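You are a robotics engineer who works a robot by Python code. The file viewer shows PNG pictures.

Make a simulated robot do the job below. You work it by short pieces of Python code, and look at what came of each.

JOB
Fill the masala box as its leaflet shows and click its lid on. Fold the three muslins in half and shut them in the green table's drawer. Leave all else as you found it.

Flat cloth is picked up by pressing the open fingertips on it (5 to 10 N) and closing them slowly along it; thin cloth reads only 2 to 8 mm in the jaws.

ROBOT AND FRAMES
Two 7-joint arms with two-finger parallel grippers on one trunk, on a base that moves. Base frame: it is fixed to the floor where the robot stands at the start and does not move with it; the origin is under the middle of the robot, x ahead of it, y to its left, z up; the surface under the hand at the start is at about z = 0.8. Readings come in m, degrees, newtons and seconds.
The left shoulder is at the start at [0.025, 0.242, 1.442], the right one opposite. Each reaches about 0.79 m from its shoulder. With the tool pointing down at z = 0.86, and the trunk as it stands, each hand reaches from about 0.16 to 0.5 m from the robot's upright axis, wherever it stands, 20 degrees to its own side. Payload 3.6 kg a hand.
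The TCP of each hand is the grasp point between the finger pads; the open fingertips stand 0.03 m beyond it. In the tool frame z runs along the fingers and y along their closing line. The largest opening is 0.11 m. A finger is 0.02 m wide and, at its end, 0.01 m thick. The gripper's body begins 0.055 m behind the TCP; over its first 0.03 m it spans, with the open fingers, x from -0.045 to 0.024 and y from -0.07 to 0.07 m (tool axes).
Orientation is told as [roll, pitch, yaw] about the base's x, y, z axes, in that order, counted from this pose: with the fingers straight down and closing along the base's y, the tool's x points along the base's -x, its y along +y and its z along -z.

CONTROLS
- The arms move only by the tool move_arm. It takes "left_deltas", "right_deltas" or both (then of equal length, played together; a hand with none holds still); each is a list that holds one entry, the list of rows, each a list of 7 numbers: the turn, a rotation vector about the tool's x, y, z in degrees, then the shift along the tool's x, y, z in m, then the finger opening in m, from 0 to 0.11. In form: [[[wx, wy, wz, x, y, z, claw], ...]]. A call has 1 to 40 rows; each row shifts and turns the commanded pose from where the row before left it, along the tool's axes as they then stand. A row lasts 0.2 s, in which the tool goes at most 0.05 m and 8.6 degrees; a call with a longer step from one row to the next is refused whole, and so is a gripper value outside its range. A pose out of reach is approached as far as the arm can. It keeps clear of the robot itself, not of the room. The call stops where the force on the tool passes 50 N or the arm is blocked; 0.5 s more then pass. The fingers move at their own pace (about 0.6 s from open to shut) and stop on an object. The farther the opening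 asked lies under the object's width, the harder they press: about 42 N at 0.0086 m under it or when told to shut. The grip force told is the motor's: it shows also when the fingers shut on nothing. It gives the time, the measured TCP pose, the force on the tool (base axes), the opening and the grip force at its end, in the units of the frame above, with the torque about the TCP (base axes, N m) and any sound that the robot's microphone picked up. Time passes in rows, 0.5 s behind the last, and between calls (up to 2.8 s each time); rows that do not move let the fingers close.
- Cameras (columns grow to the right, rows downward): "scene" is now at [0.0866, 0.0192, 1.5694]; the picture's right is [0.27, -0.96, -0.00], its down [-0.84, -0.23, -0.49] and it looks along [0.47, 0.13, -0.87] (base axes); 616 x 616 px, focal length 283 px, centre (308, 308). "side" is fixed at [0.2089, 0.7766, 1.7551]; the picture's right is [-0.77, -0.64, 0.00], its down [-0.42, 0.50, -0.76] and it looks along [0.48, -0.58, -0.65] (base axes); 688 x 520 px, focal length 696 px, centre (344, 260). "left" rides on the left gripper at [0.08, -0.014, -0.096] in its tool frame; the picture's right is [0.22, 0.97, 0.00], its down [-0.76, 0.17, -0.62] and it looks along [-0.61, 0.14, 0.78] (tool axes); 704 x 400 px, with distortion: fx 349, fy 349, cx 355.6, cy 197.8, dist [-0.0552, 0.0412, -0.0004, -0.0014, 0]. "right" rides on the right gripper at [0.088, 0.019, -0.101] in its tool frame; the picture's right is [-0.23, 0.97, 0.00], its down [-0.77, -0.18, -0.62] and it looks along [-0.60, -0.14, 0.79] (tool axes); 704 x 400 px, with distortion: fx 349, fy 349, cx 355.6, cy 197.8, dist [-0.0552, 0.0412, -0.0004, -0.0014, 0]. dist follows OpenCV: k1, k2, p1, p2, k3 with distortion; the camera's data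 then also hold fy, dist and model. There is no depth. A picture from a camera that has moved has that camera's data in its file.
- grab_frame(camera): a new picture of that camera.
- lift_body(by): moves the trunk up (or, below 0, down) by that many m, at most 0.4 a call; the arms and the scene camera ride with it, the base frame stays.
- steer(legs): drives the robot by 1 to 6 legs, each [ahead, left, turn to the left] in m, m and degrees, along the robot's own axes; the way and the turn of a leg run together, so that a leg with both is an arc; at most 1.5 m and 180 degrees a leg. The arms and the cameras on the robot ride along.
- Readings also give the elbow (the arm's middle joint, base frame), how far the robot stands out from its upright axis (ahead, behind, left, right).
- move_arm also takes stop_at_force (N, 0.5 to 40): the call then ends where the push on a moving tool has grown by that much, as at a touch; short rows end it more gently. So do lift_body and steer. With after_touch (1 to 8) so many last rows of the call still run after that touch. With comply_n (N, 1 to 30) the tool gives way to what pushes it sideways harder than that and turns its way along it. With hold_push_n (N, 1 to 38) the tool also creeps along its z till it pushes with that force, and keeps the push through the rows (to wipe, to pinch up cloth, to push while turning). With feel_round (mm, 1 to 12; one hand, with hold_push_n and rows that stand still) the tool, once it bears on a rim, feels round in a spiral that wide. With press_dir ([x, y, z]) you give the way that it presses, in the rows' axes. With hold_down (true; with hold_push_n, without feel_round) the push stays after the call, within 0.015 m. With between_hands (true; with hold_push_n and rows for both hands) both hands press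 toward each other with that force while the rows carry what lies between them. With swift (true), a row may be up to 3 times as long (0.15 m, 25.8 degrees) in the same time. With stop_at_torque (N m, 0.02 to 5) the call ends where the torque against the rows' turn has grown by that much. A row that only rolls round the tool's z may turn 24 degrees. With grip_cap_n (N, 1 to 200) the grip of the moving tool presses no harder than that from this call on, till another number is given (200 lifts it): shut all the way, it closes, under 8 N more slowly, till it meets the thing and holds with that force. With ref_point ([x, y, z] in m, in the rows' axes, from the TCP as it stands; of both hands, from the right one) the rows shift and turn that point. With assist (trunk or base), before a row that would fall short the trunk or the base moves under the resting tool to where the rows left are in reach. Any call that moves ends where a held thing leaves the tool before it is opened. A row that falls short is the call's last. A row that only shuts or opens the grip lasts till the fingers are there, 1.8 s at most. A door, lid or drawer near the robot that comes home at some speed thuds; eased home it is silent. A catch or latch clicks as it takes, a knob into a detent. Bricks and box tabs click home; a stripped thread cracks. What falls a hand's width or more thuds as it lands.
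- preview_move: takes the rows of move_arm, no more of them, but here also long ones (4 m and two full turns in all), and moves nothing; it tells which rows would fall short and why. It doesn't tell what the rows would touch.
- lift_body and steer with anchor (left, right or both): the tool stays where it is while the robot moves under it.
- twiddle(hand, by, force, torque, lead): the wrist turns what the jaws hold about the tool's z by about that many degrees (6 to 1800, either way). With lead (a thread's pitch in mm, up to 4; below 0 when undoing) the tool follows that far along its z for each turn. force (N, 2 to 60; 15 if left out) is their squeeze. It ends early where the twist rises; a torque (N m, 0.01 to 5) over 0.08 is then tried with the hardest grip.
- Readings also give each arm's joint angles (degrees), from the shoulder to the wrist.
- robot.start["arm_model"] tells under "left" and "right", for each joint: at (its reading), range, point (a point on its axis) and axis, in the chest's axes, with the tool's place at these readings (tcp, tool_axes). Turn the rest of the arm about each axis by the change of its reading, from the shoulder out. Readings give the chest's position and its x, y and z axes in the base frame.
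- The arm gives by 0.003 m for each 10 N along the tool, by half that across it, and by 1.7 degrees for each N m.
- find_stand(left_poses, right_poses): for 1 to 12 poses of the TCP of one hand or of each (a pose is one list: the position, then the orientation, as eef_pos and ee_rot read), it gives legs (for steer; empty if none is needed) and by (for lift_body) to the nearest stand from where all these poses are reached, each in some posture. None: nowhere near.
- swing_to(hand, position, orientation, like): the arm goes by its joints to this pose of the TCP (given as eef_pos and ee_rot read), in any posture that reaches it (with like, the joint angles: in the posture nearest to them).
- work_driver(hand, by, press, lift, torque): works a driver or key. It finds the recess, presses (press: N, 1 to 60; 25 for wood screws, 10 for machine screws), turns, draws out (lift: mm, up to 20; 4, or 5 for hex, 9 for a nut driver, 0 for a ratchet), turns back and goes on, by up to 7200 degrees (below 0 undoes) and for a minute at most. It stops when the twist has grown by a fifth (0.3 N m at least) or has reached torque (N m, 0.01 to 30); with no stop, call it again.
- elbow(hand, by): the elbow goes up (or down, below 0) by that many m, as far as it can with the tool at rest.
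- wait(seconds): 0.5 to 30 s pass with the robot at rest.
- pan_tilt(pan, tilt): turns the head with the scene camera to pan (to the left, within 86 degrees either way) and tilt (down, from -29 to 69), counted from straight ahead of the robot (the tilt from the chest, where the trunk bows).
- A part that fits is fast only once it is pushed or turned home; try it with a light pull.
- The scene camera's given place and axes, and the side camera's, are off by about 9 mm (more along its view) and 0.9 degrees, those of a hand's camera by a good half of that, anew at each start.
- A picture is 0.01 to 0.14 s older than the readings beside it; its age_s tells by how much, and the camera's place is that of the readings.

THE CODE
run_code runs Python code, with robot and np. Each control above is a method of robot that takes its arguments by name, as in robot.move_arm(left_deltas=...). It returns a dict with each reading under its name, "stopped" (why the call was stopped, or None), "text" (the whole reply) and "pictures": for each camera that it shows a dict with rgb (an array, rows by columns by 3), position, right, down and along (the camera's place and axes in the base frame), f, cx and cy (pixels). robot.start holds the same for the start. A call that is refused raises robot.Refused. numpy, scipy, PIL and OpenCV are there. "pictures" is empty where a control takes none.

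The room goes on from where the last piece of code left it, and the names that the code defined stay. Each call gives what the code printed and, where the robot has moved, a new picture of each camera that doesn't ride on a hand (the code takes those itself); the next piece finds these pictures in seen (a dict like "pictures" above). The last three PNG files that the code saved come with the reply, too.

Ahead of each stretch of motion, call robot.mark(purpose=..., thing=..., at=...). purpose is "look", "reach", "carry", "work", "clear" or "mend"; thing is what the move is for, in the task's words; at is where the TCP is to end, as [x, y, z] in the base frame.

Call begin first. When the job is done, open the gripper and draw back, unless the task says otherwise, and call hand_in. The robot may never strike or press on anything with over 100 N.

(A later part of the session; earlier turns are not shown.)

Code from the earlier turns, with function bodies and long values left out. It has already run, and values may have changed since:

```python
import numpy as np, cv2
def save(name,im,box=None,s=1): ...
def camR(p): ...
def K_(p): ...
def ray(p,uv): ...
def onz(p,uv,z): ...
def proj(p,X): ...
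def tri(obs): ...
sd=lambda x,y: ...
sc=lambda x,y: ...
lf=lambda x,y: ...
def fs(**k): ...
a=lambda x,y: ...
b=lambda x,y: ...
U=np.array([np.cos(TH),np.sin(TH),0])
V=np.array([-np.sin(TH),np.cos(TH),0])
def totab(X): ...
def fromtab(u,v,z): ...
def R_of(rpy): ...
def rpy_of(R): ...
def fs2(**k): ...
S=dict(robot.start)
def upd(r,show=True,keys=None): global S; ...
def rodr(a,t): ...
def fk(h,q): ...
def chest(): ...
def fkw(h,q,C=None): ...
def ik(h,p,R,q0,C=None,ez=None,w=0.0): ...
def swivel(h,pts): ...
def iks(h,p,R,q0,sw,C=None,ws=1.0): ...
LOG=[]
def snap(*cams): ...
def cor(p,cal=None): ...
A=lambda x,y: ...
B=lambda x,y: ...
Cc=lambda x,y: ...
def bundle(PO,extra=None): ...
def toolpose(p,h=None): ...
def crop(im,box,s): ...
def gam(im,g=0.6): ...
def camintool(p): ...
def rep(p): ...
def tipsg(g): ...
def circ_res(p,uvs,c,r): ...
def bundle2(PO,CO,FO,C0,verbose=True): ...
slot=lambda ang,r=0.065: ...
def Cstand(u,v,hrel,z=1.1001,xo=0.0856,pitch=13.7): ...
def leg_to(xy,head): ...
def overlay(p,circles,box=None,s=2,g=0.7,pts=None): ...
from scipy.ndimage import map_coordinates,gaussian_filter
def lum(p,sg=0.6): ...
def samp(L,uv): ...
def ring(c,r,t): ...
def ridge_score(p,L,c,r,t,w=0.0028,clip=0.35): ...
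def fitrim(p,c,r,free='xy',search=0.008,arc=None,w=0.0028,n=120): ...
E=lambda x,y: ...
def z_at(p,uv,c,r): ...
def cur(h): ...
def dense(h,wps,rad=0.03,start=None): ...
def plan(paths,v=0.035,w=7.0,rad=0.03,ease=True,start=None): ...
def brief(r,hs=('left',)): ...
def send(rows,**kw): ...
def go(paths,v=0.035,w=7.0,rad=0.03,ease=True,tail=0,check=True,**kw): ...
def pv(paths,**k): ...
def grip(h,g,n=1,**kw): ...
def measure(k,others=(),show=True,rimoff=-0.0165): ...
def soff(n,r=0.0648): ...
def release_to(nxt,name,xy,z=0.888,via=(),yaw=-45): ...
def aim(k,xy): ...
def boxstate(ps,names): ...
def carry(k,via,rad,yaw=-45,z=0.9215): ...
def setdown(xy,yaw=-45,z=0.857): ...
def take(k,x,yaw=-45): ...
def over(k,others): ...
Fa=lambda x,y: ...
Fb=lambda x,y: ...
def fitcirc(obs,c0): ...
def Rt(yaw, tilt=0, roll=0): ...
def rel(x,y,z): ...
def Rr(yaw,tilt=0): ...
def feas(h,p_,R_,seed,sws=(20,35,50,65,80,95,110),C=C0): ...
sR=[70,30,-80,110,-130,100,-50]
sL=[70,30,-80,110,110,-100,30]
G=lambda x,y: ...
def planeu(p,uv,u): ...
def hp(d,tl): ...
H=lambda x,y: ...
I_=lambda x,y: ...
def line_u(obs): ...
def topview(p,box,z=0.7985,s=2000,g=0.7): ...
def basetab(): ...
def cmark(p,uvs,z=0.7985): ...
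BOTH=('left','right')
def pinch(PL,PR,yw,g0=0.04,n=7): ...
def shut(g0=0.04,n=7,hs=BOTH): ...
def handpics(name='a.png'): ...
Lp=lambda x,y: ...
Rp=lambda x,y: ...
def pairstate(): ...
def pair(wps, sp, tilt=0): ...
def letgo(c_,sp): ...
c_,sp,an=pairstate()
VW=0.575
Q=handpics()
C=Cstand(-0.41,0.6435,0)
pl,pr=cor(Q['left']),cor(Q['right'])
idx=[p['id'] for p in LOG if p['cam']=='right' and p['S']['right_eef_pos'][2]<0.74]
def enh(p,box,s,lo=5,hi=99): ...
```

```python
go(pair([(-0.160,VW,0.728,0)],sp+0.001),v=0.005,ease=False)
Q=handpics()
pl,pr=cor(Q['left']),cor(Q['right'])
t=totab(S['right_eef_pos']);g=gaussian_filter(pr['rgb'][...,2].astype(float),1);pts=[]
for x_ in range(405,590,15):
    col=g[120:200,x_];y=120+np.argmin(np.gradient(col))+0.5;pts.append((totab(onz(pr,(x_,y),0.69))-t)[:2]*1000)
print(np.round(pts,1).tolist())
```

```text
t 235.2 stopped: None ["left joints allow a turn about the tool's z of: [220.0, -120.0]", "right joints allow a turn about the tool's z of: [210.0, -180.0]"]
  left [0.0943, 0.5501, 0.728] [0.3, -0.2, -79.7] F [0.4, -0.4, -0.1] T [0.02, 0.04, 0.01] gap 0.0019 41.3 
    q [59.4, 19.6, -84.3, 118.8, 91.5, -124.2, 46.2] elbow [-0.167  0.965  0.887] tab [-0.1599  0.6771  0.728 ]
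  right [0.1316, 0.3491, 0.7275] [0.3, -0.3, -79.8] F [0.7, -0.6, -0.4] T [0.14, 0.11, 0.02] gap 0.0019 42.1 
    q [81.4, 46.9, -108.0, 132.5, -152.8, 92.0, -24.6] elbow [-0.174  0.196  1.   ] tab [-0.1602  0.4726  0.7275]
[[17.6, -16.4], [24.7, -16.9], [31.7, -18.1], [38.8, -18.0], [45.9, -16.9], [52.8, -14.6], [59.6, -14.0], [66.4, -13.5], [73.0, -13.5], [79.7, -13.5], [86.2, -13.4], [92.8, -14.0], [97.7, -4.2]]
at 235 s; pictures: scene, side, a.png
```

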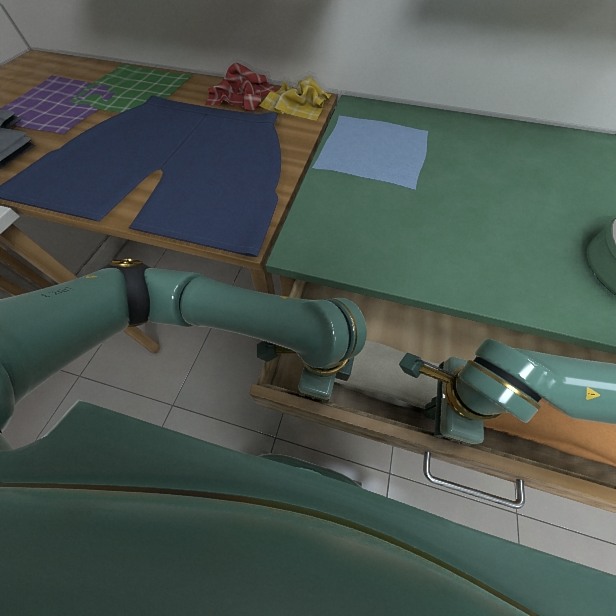

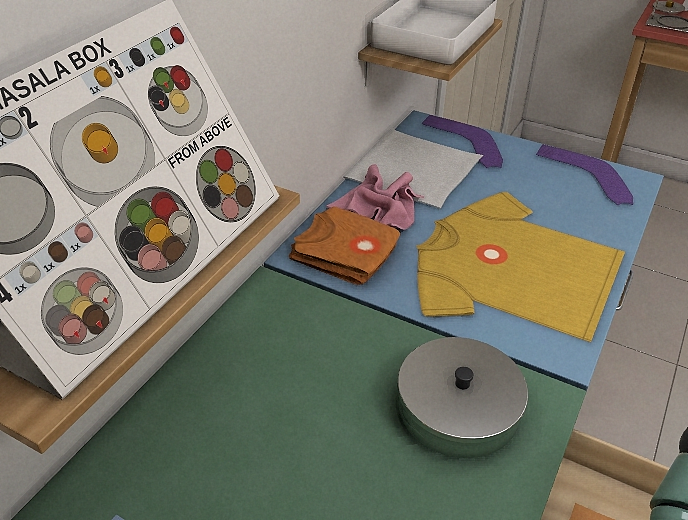

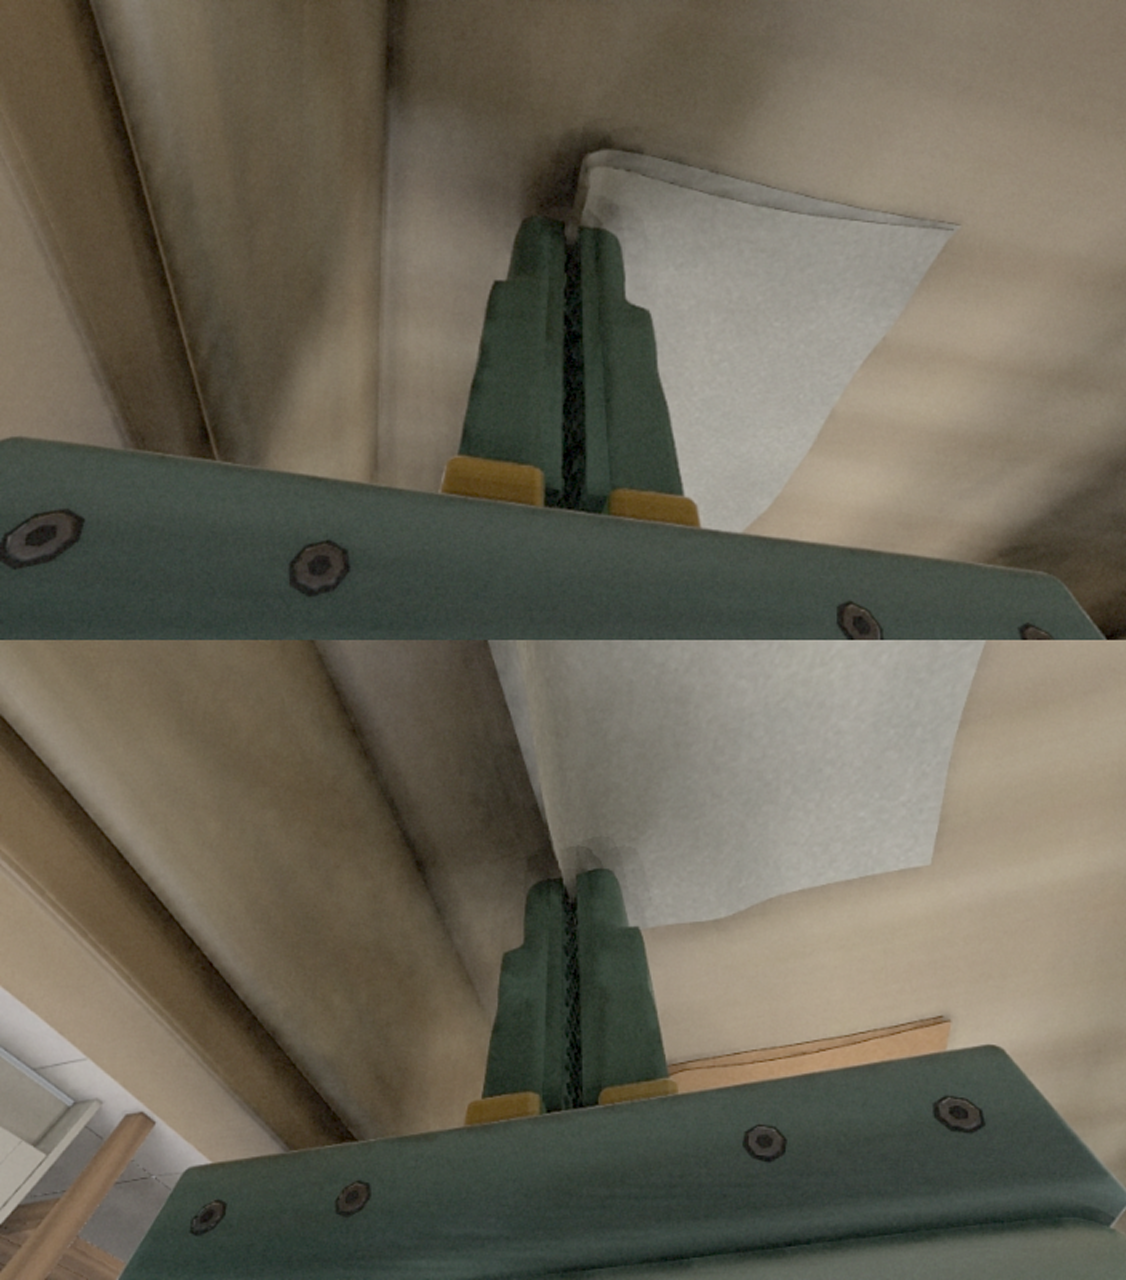

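```python
robot.mark(purpose='mend',thing="white muslin: shake out a possible tuck",at=fromtab(-0.022,VW,0.845).tolist())
go(pair([(-0.10,VW,0.79,0)],sp+0.001),v=0.018)
Q=handpics();save('b.png',gam(Q['scene']['rgb']),(300,270,500,430),6)
```

```text
t 237.1 stopped: None ["left joints allow a turn about the tool's z of: [230.0, -130.0]", "right joints allow a turn about the tool's z of: [230.0, -160.0]"]
  left [0.1539, 0.5615, 0.7897] [-0.5, 0.0, -79.1] F [0.1, -0.6, -0.4] T [0.0, -0.01, 0.0] gap 0.0019 42.0 
    q [70.7, 18.8, -78.7, 114.1, 106.8, -127.2, 44.7] elbow [-0.128  0.962  0.936] tab [-0.0992  0.6773  0.7897]
  right [0.1906, 0.3598, 0.7895] [-0.1, 0.4, -79.2] F [0.7, -0.4, -0.8] T [0.15, 0.14, 0.02] gap 0.0019 41.8 
    q [91.1, 47.4, -100.9, 128.0, -137.8, 95.1, -35.7] elbow [-0.161  0.195  1.041] tab [-0.1002  0.4723  0.7895]
at 237 s; pictures: scene, side, a.png, b.png
```

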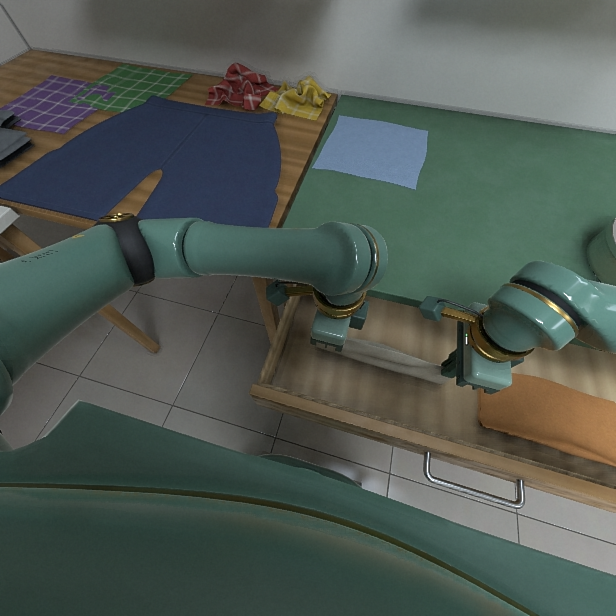

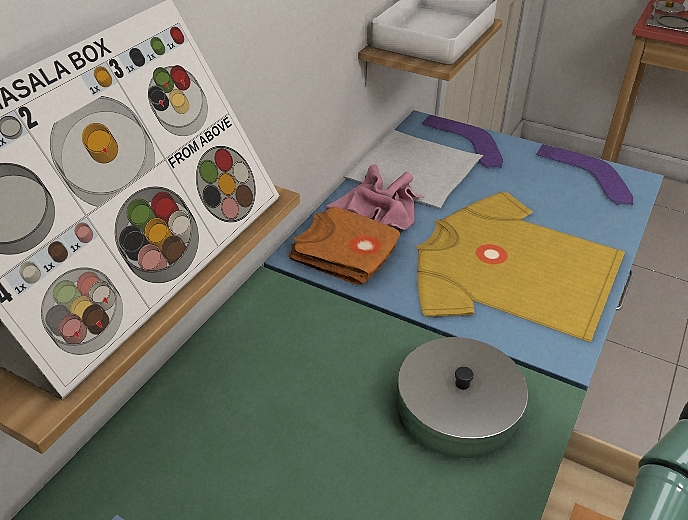

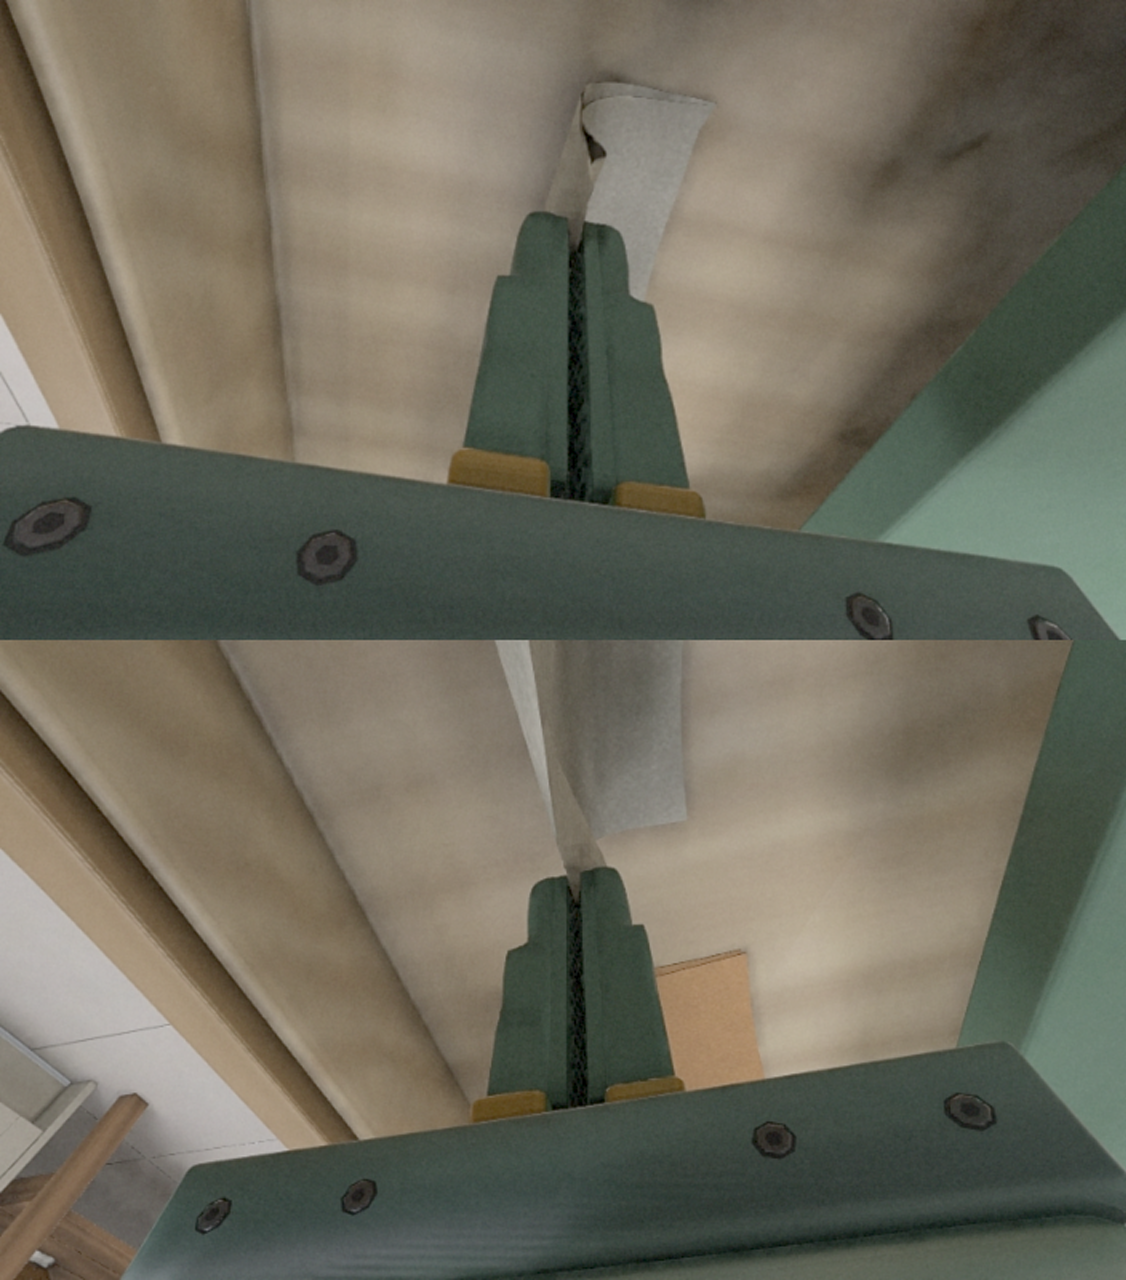

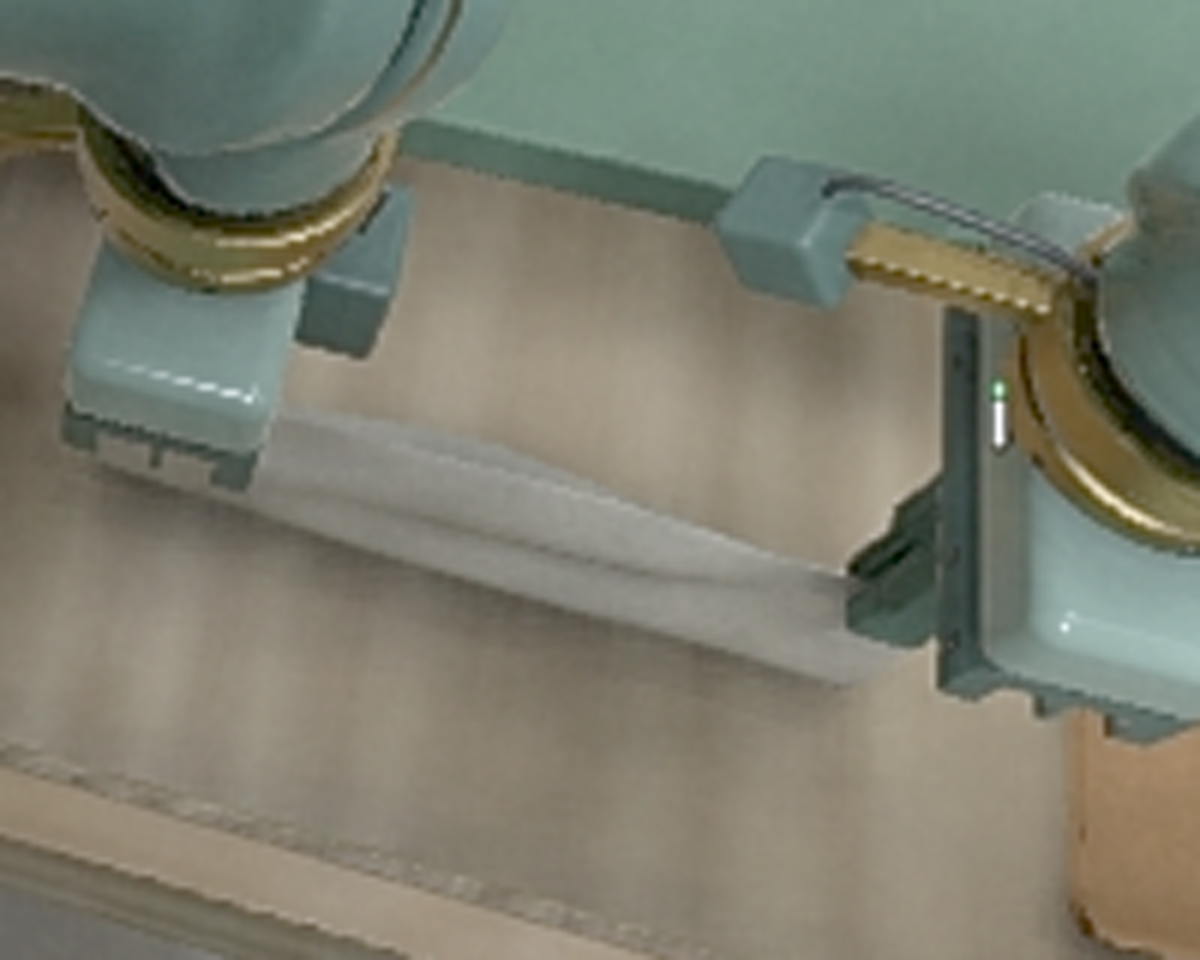

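```python
robot.mark(purpose='carry',thing="folded white muslin into the drawer",at=fromtab(-0.16,VW,0.727).tolist())
go(pair([(-0.162,VW,0.7275,0)],sp+0.001),v=0.016)
Q=handpics()
```

```text
t 239.0 stopped: None ["left joints allow a turn about the tool's z of: [220.0, -120.0]", "right joints allow a turn about the tool's z of: [210.0, -180.0]"]
  left [0.0924, 0.5497, 0.7271] [0.0, 0.2, -79.6] F [0.5, -0.2, -0.2] T [-0.03, 0.04, 0.0] gap 0.0019 41.5 
    q [59.4, 19.3, -84.6, 118.7, 91.9, -124.7, 46.9] elbow [-0.167  0.964  0.887] tab [-0.1618  0.677   0.7271]
  right [0.1304, 0.3484, 0.7278] [0.0, -0.2, -79.2] F [0.9, -0.3, -0.5] T [0.13, 0.14, 0.02] gap 0.0019 41.6 
    q [81.3, 47.0, -107.8, 132.7, -152.6, 92.0, -25.3] elbow [-0.175  0.195  1.   ] tab [-0.1615  0.4722  0.7278]
at 239 s; pictures: scene, side, a.png
```

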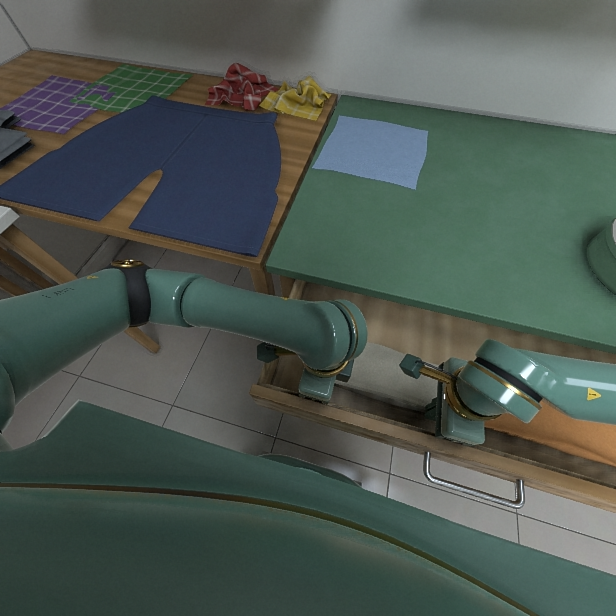

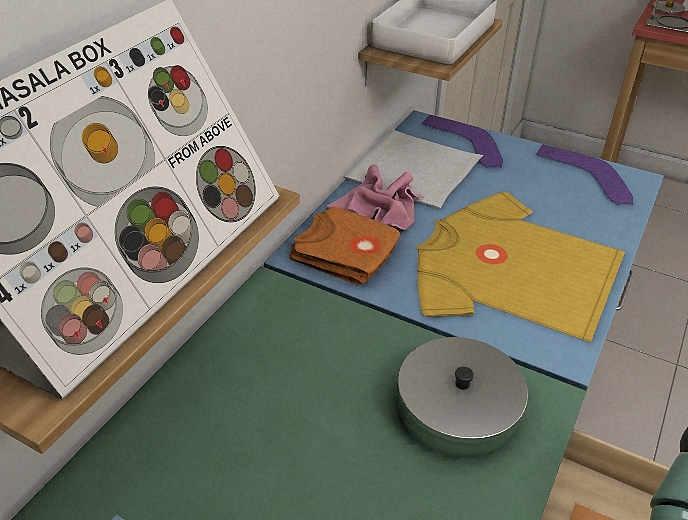

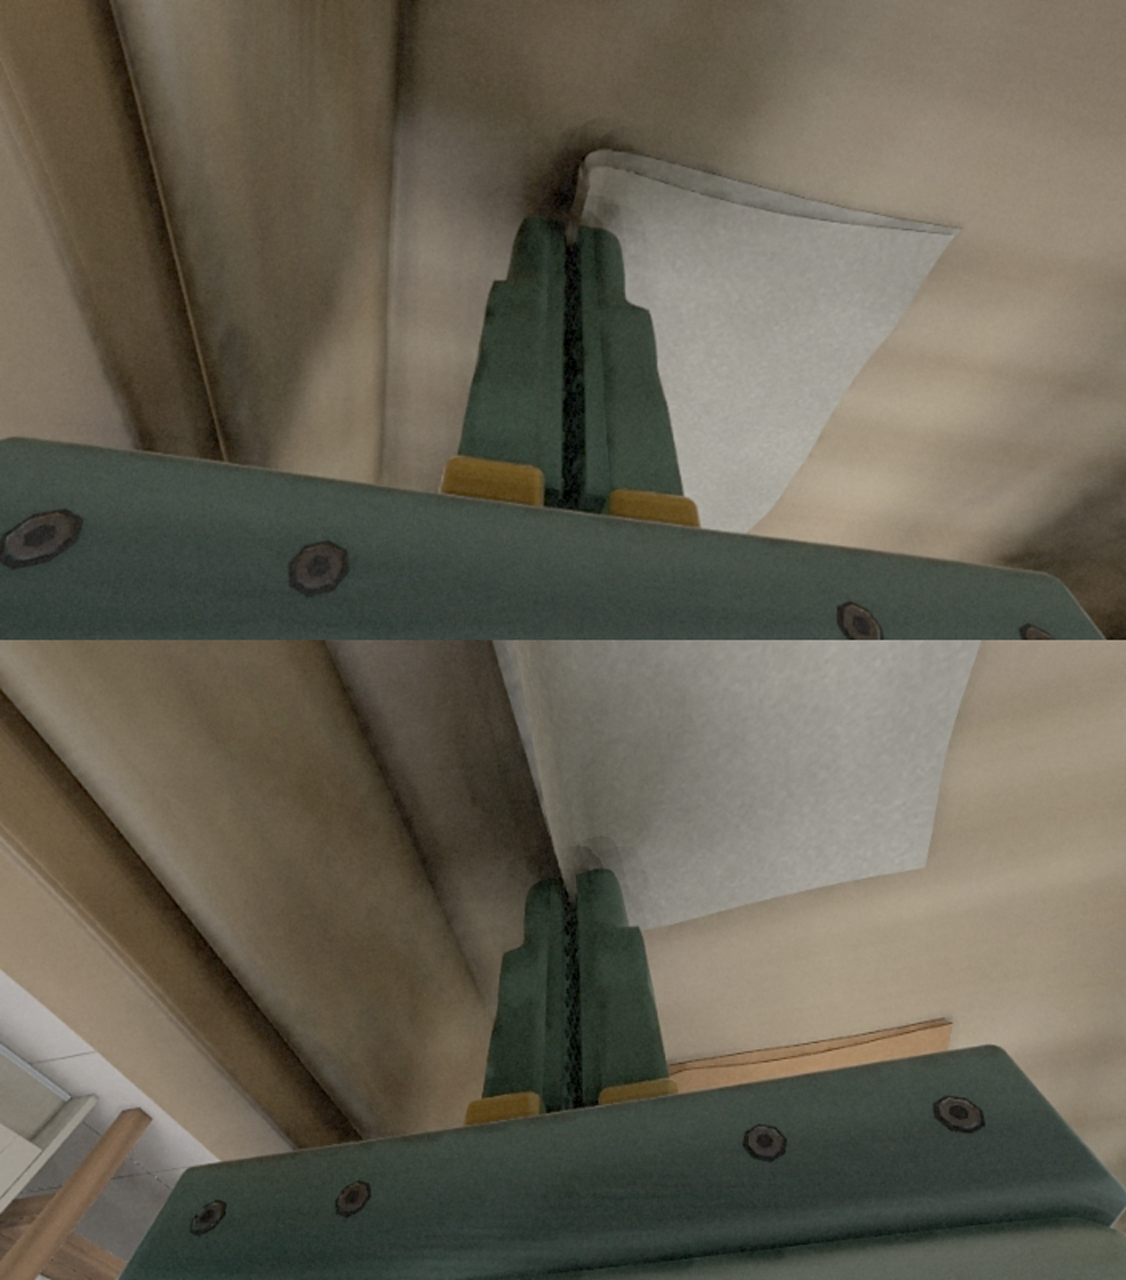

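```python
robot.mark(purpose='clear',thing="white muslin",at=fromtab(-0.16,VW,0.78).tolist())
go(pair([(-0.165,VW,0.727,0,0.011),(-0.166,VW,0.729,0,0.022)],sp),v=0.003,ease=False,tail=1)
stand=np.array([-0.41,0.6435]);d=stand-basetab()
robot.mark(purpose='reach',thing="blue muslin",at=fromtab(0.32,0.70,0.833).tolist())
path=pair([(-0.167,VW,0.768,0,0.022,0),(-0.07,VW+0.04,0.87,0,0.015,3),(0.315-d[0],0.70-d[1],0.865,0,0.0,24)],0.195)
path['left'][0],path['right'][0]=[pair([(-0.167,VW,0.768,0,0.022,0)],sp)[h][0] for h in BOTH]
go(path,rad=[0.015,0.04])
Q=snap('scene');QW=Q
save('a.png',topview(cor(Q['scene']),(-0.23,0.03,0.36,0.80),z=0.688,s=2800))
```

```text
t 239.9 stopped: None ["left joints allow a turn about the tool's z of: [220.0, -120.0]", "right joints allow a turn about the tool's z of: [210.0, -180.0]"]
  left [0.0877, 0.5492, 0.7289] [0.1, -0.3, -79.6] F [-0.1, -0.1, -0.3] T [0.01, -0.02, 0.0] gap 0.022 0.1 
    q [59.2, 19.7, -84.8, 119.9, 91.6, -124.6, 47.6] elbow [-0.168  0.966  0.886] tab [-0.1665  0.6774  0.7289]
  right [0.1258, 0.3483, 0.7291] [0.0, -0.1, -79.7] F [0.6, -0.8, -0.8] T [0.12, 0.11, 0.02] gap 0.022 0.1 
    q [81.1, 47.0, -107.9, 133.6, -153.3, 92.6, -24.2] elbow [-0.175  0.195  0.999] tab [-0.166   0.4729  0.7291]
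t 244.0 stopped: None ["left joints allow a turn about the tool's z of: [140.0, -230.0]", "right joints allow a turn about the tool's z of: [250.0, -110.0]"]
  left [0.4584, 0.7417, 0.8658] [24.0, 0.2, -79.3] F [0.1, -0.3, 0.1] T [0.03, 0.01, 0.02] gap 0.0 32.4 
    q [80.9, 13.0, -52.6, 58.3, 70.9, -99.4, -26.4] elbow [-0.094  0.936  0.994] tab [0.2333 0.7984 0.8658]
  right [0.4937, 0.5501, 0.8644] [23.8, 0.1, -79.2] F [0.6, -0.6, -1.4] T [0.09, 0.04, 0.07] gap 0.0 32.8 
    q [98.3, 0.6, -92.2, 42.9, -131.6, 79.6, -66.1] elbow [-0.076  0.431  1.067] tab [0.2327 0.6036 0.8644]
at 244 s; pictures: scene, side, a.png
```

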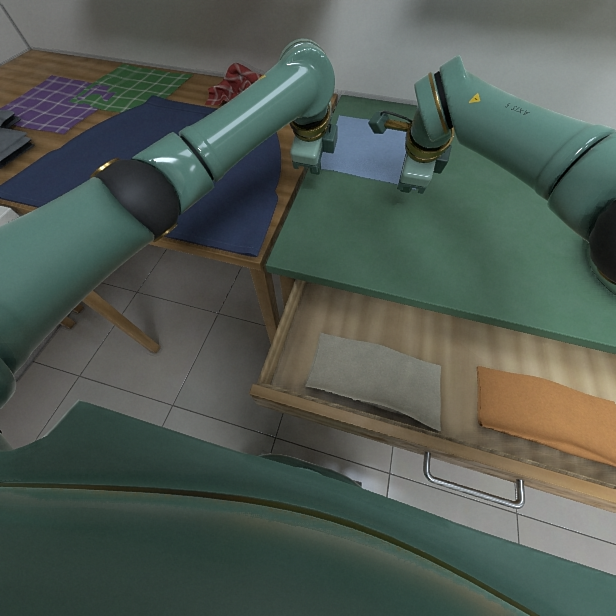

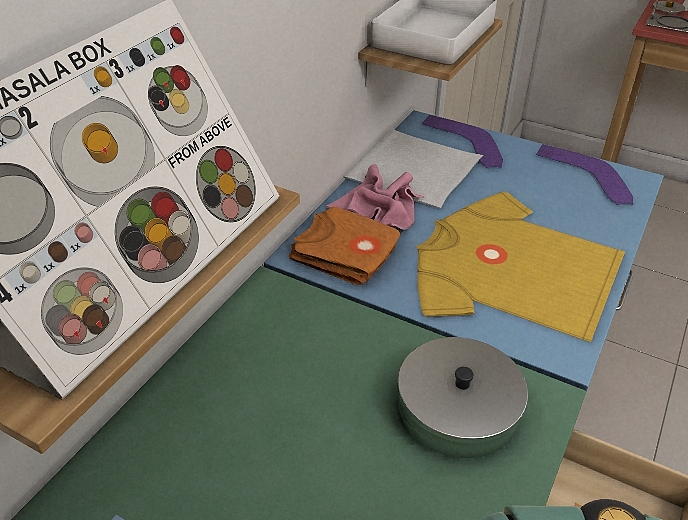

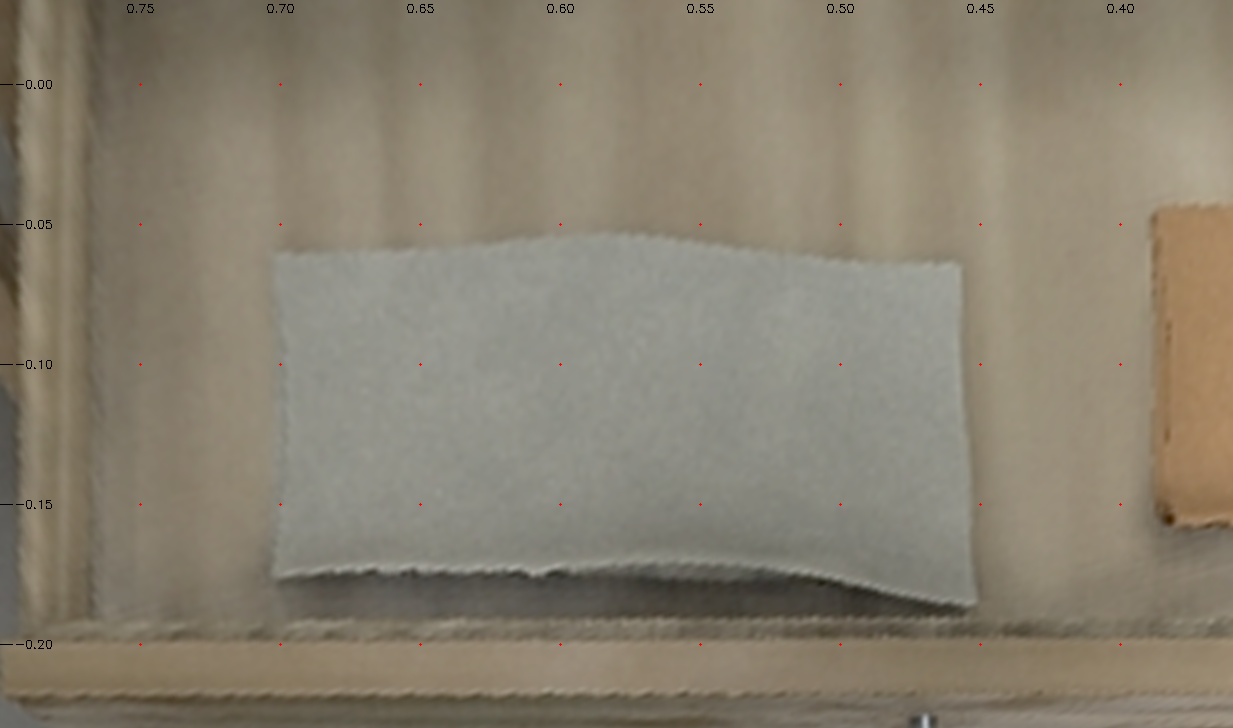

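```python
r=robot.steer(legs=[leg_to(fromtab(*stand,0),10.6)]);upd(r,False);brief(r,BOTH);print(basetab(),S['robot x, y, heading'])
Q=snap('left','right','scene')
save('a.png',np.hstack([topview(cor(Q['left']),(0.24,0.58,0.68,0.86),z=0.7995,s=3000),topview(cor(Q['right']),(0.24,0.58,0.52,0.70),z=0.7995,s=3000)]))
```

```text
t 246.3 stopped: None []
  left [0.5394, 0.7561, 0.8651] [24.0, 0.2, -79.4] F [0.3, 0.0, 0.1] T [0.0, 0.04, 0.0] gap 0.0 31.9 
    q [80.8, 13.1, -52.7, 58.5, 70.9, -99.4, -26.3] elbow [-0.012  0.936  0.993] tab [0.3155 0.7977 0.8651]
  right [0.5747, 0.5646, 0.864] [23.8, 0.1, -79.3] F [0.6, -0.6, -1.2] T [0.1, 0.04, 0.07] gap 0.0 32.5 
    q [98.3, 0.6, -92.2, 42.9, -131.7, 79.6, -66.1] elbow [0.005 0.43  1.067] tab [0.315  0.6029 0.864 ]
[-0.4094  0.6453] [-0.1451, 0.473, 10.3]
at 246 s; pictures: scene, side, a.png
```

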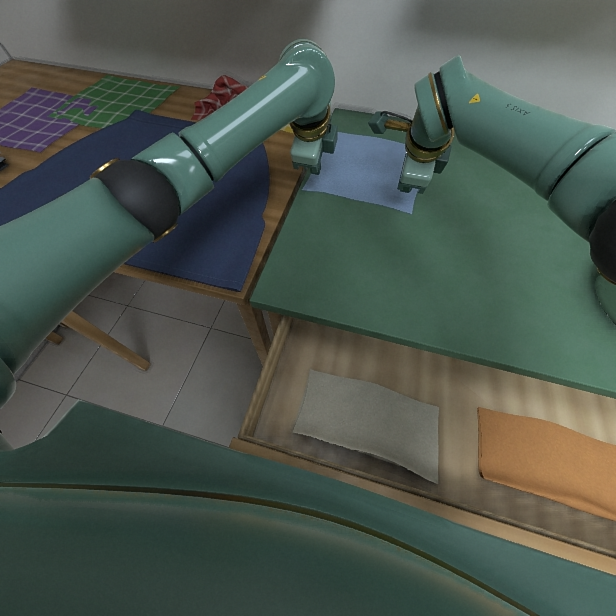

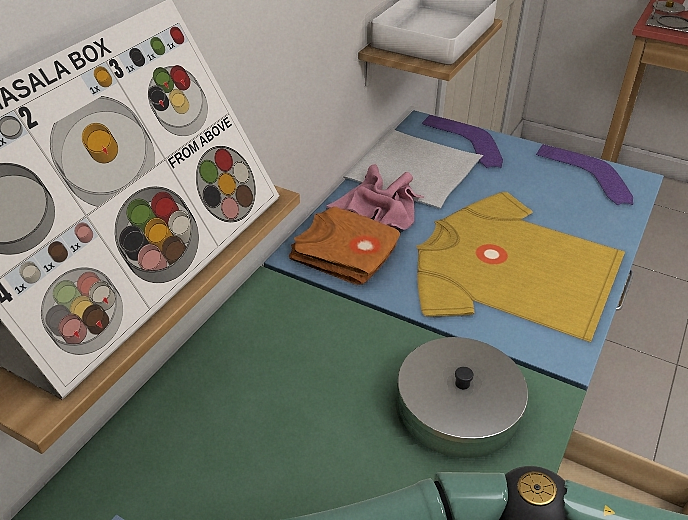

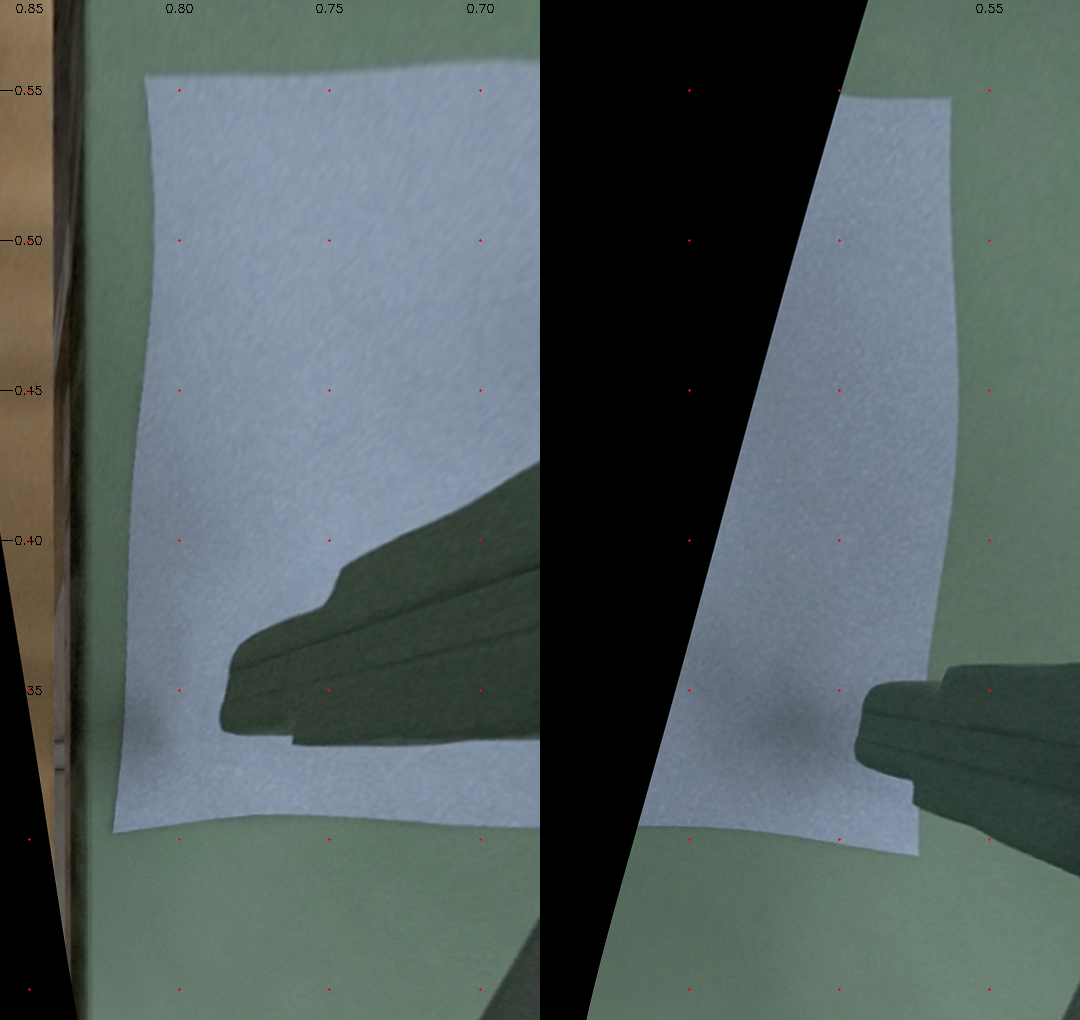

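```python
Rb=Rt(-90,24)
go({'left':[(fromtab(0.324,0.795,0.838),Rb,0.0)],'right':[(fromtab(0.315,0.603,0.838),Rb,0.0)]},v=0.014)
send({h:[[0,0,0,0,0,0,0.0]]*5 for h in BOTH},hold_push_n=4)
robot.mark(purpose='work',thing="slide the blue muslin to the table's front",at=fromtab(0.04,0.70,0.833).tolist())
def slide(steps,dv=-0.04):
    rows={h:[[0,0,0,*(Rb.T@((-U+dv*V)*s_)).tolist(),0.0] for s_ in steps] for h in BOTH}
    return send(rows,hold_push_n=4)
slide([0.004,0.008,0.012,0.012,0.009,0.005])
Q=handpics()
```

```text
t 247.6 stopped: None ["left joints allow a turn about the tool's z of: [140.0, -240.0]", "right joints allow a turn about the tool's z of: [240.0, -110.0]"]
  left [0.548, 0.7546, 0.8383] [24.0, 0.1, -79.5] F [0.0, 0.2, 0.4] T [-0.05, 0.02, -0.01] gap 0.0 32.5 
    q [80.1, 10.8, -53.6, 52.2, 67.5, -92.9, -30.7] elbow [-0.012  0.923  0.989] tab [0.3237 0.7946 0.8383]
  right [0.5739, 0.5646, 0.838] [23.8, 0.1, -79.3] F [0.6, -0.5, -1.1] T [0.07, 0.05, 0.07] gap 0.0 32.5 
    q [95.6, -0.4, -92.5, 40.7, -132.0, 76.6, -65.4] elbow [0.003 0.436 1.052] tab [0.3142 0.6031 0.838 ]
t 249.0 stopped: None ['left_mean force: [0.22, 0.09, 0.24]', 'right_mean force: [0.03, -0.93, 0.95]', "left joints allow a turn about the tool's z of: [140.0, -240.0]", "right joints allow a turn about the tool's z of: [250.0, -110.0]"]
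  left [0.5498, 0.7551, 0.833] [24.1, 0.1, -79.4] F [0.3, 0.3, 1.3] T [0.02, -0.03, 0.01] gap 0.0 32.6 
    q [80.1, 10.1, -53.8, 50.3, 66.7, -91.1, -32.0] elbow [-0.012  0.92   0.989] tab [0.3256 0.7948 0.833 ]
  right [0.5765, 0.5649, 0.8341] [23.9, 0.1, -79.3] F [-1.2, -1.9, 4.6] T [0.04, 0.04, 0.05] gap 0.0 32.6 
    q [95.0, -1.7, -92.2, 37.7, -131.5, 75.6, -66.7] elbow [0.002 0.443 1.05 ] tab [0.3168 0.6029 0.8341]
t 250.6 stopped: None ["left joints allow a turn about the tool's z of: [150.0, -230.0]", "right joints allow a turn about the tool's z of: [240.0, -130.0]"]
  left [0.5081, 0.7456, 0.8331] [25.4, -0.1, -79.3] F [11.3, 2.6, 18.3] T [0.11, -0.41, 0.04] gap 0.0 32.3 
    q [73.6, 17.3, -53.6, 70.6, 68.0, -99.4, -20.0] elbow [-0.031  0.959  0.96 ] tab [0.2828 0.7931 0.8331]
  right [0.5366, 0.5553, 0.834] [25.7, 0.3, -79.2] F [12.8, 2.7, 18.4] T [0.21, -0.41, 0.07] gap 0.0 32.2 
    q [96.0, 8.7, -95.4, 62.4, -138.1, 78.5, -51.8] elbow [0.004 0.387 1.053] tab [0.2758 0.6008 0.834 ]
at 251 s; pictures: scene, side, a.png
```

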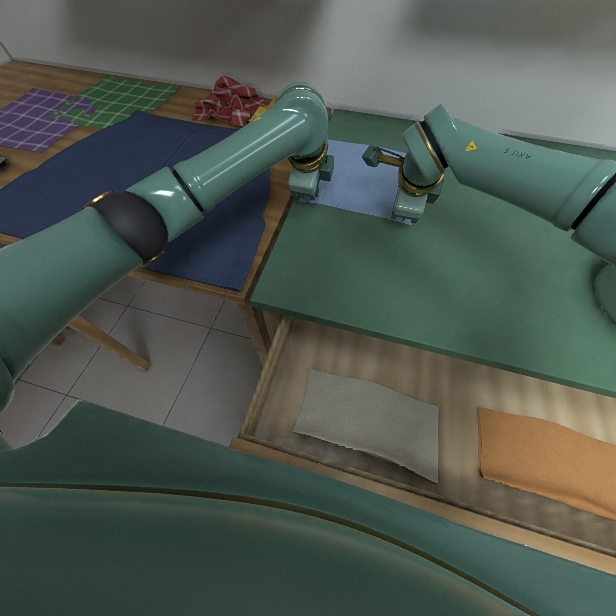

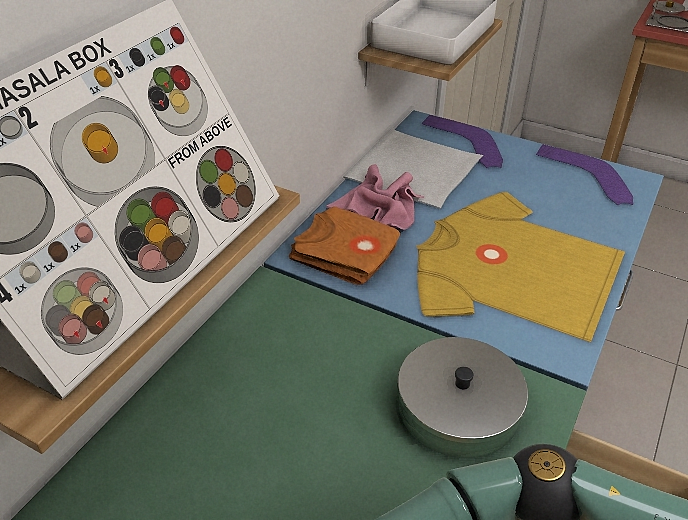

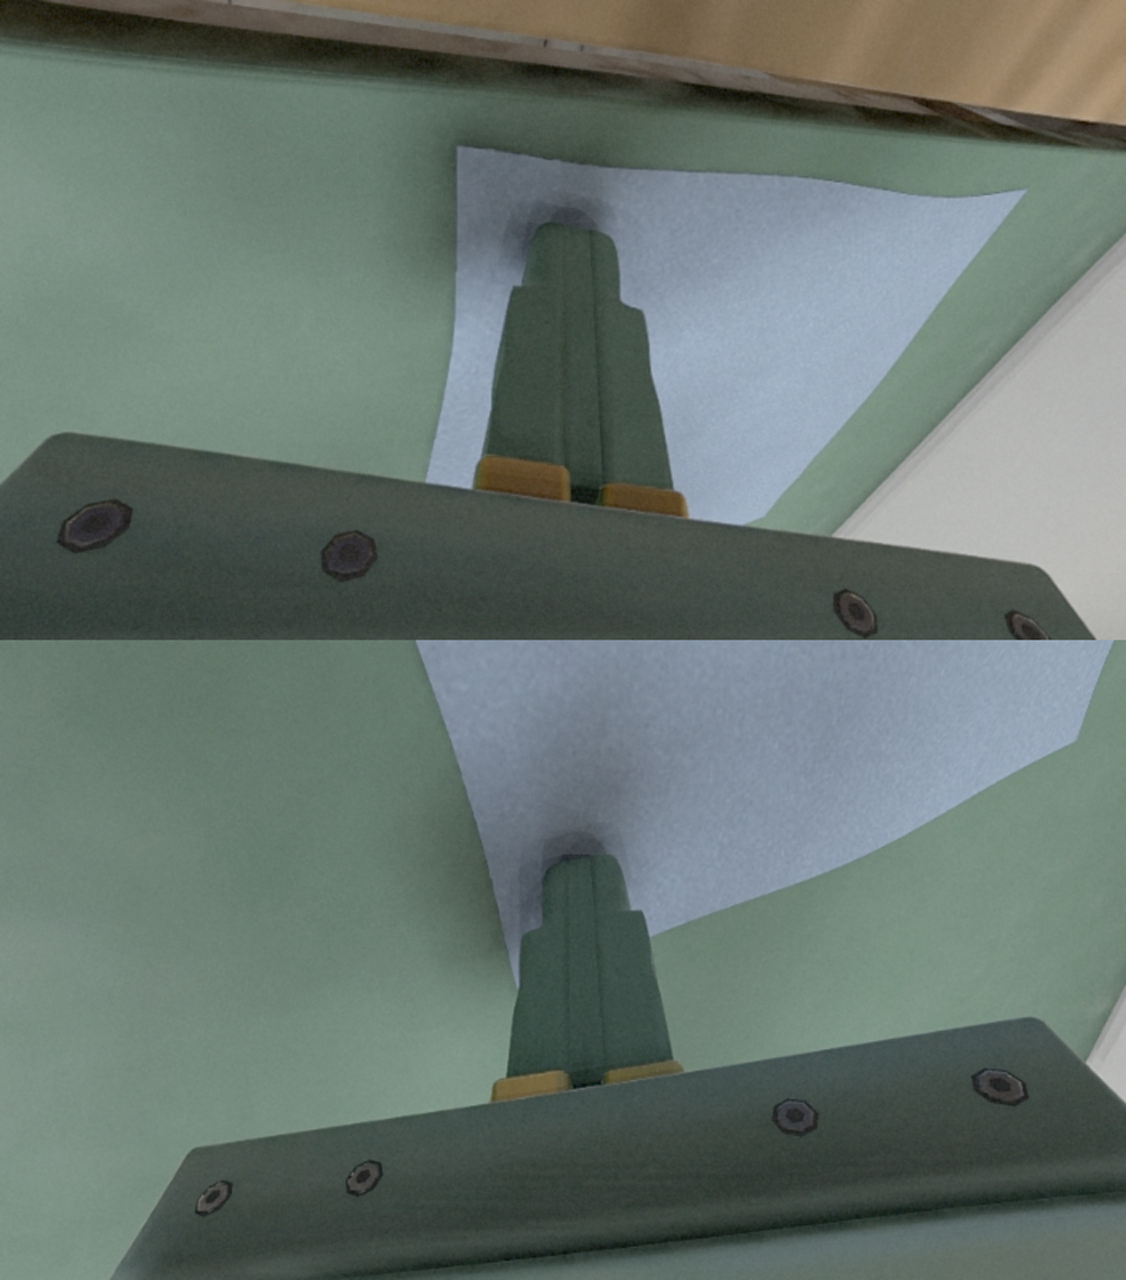

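```python
def slide(steps,dv=-0.04):
    rows={h:[[0,0,0,*(Rb.T@((-U+dv*V)*s_)).tolist(),0.0] for s_ in steps] for h in BOTH}
    return send(rows,hold_push_n=5,press_dir=(Rb.T@np.array([0,0,-1.])).tolist())
try:
    slide([0.0,0.004,0.008,0.012,0.012,0.009,0.005])
except robot.Refused as e: print('refused',e)
Q=handpics()
```

```text
t 252.5 stopped: None ["left joints allow a turn about the tool's z of: [160.0, -230.0]", "right joints allow a turn about the tool's z of: [230.0, -150.0]"]
  left [0.4569, 0.7339, 0.8333] [24.4, 0.0, -79.3] F [3.1, 0.8, 4.7] T [-0.02, -0.12, 0.01] gap 0.0 32.5 
    q [68.9, 22.9, -54.0, 87.2, 72.7, -109.1, -8.2] elbow [-0.05   0.988  0.942] tab [0.2303 0.791  0.8333]
  right [0.4847, 0.5437, 0.8344] [24.5, 0.2, -79.2] F [4.1, 1.0, 4.7] T [0.12, -0.12, 0.05] gap 0.0 32.3 
    q [97.6, 15.1, -97.8, 80.4, -141.9, 83.7, -42.2] elbow [0.001 0.352 1.061] tab [0.2227 0.599  0.8344]
at 253 s; pictures: scene, side, a.png
```

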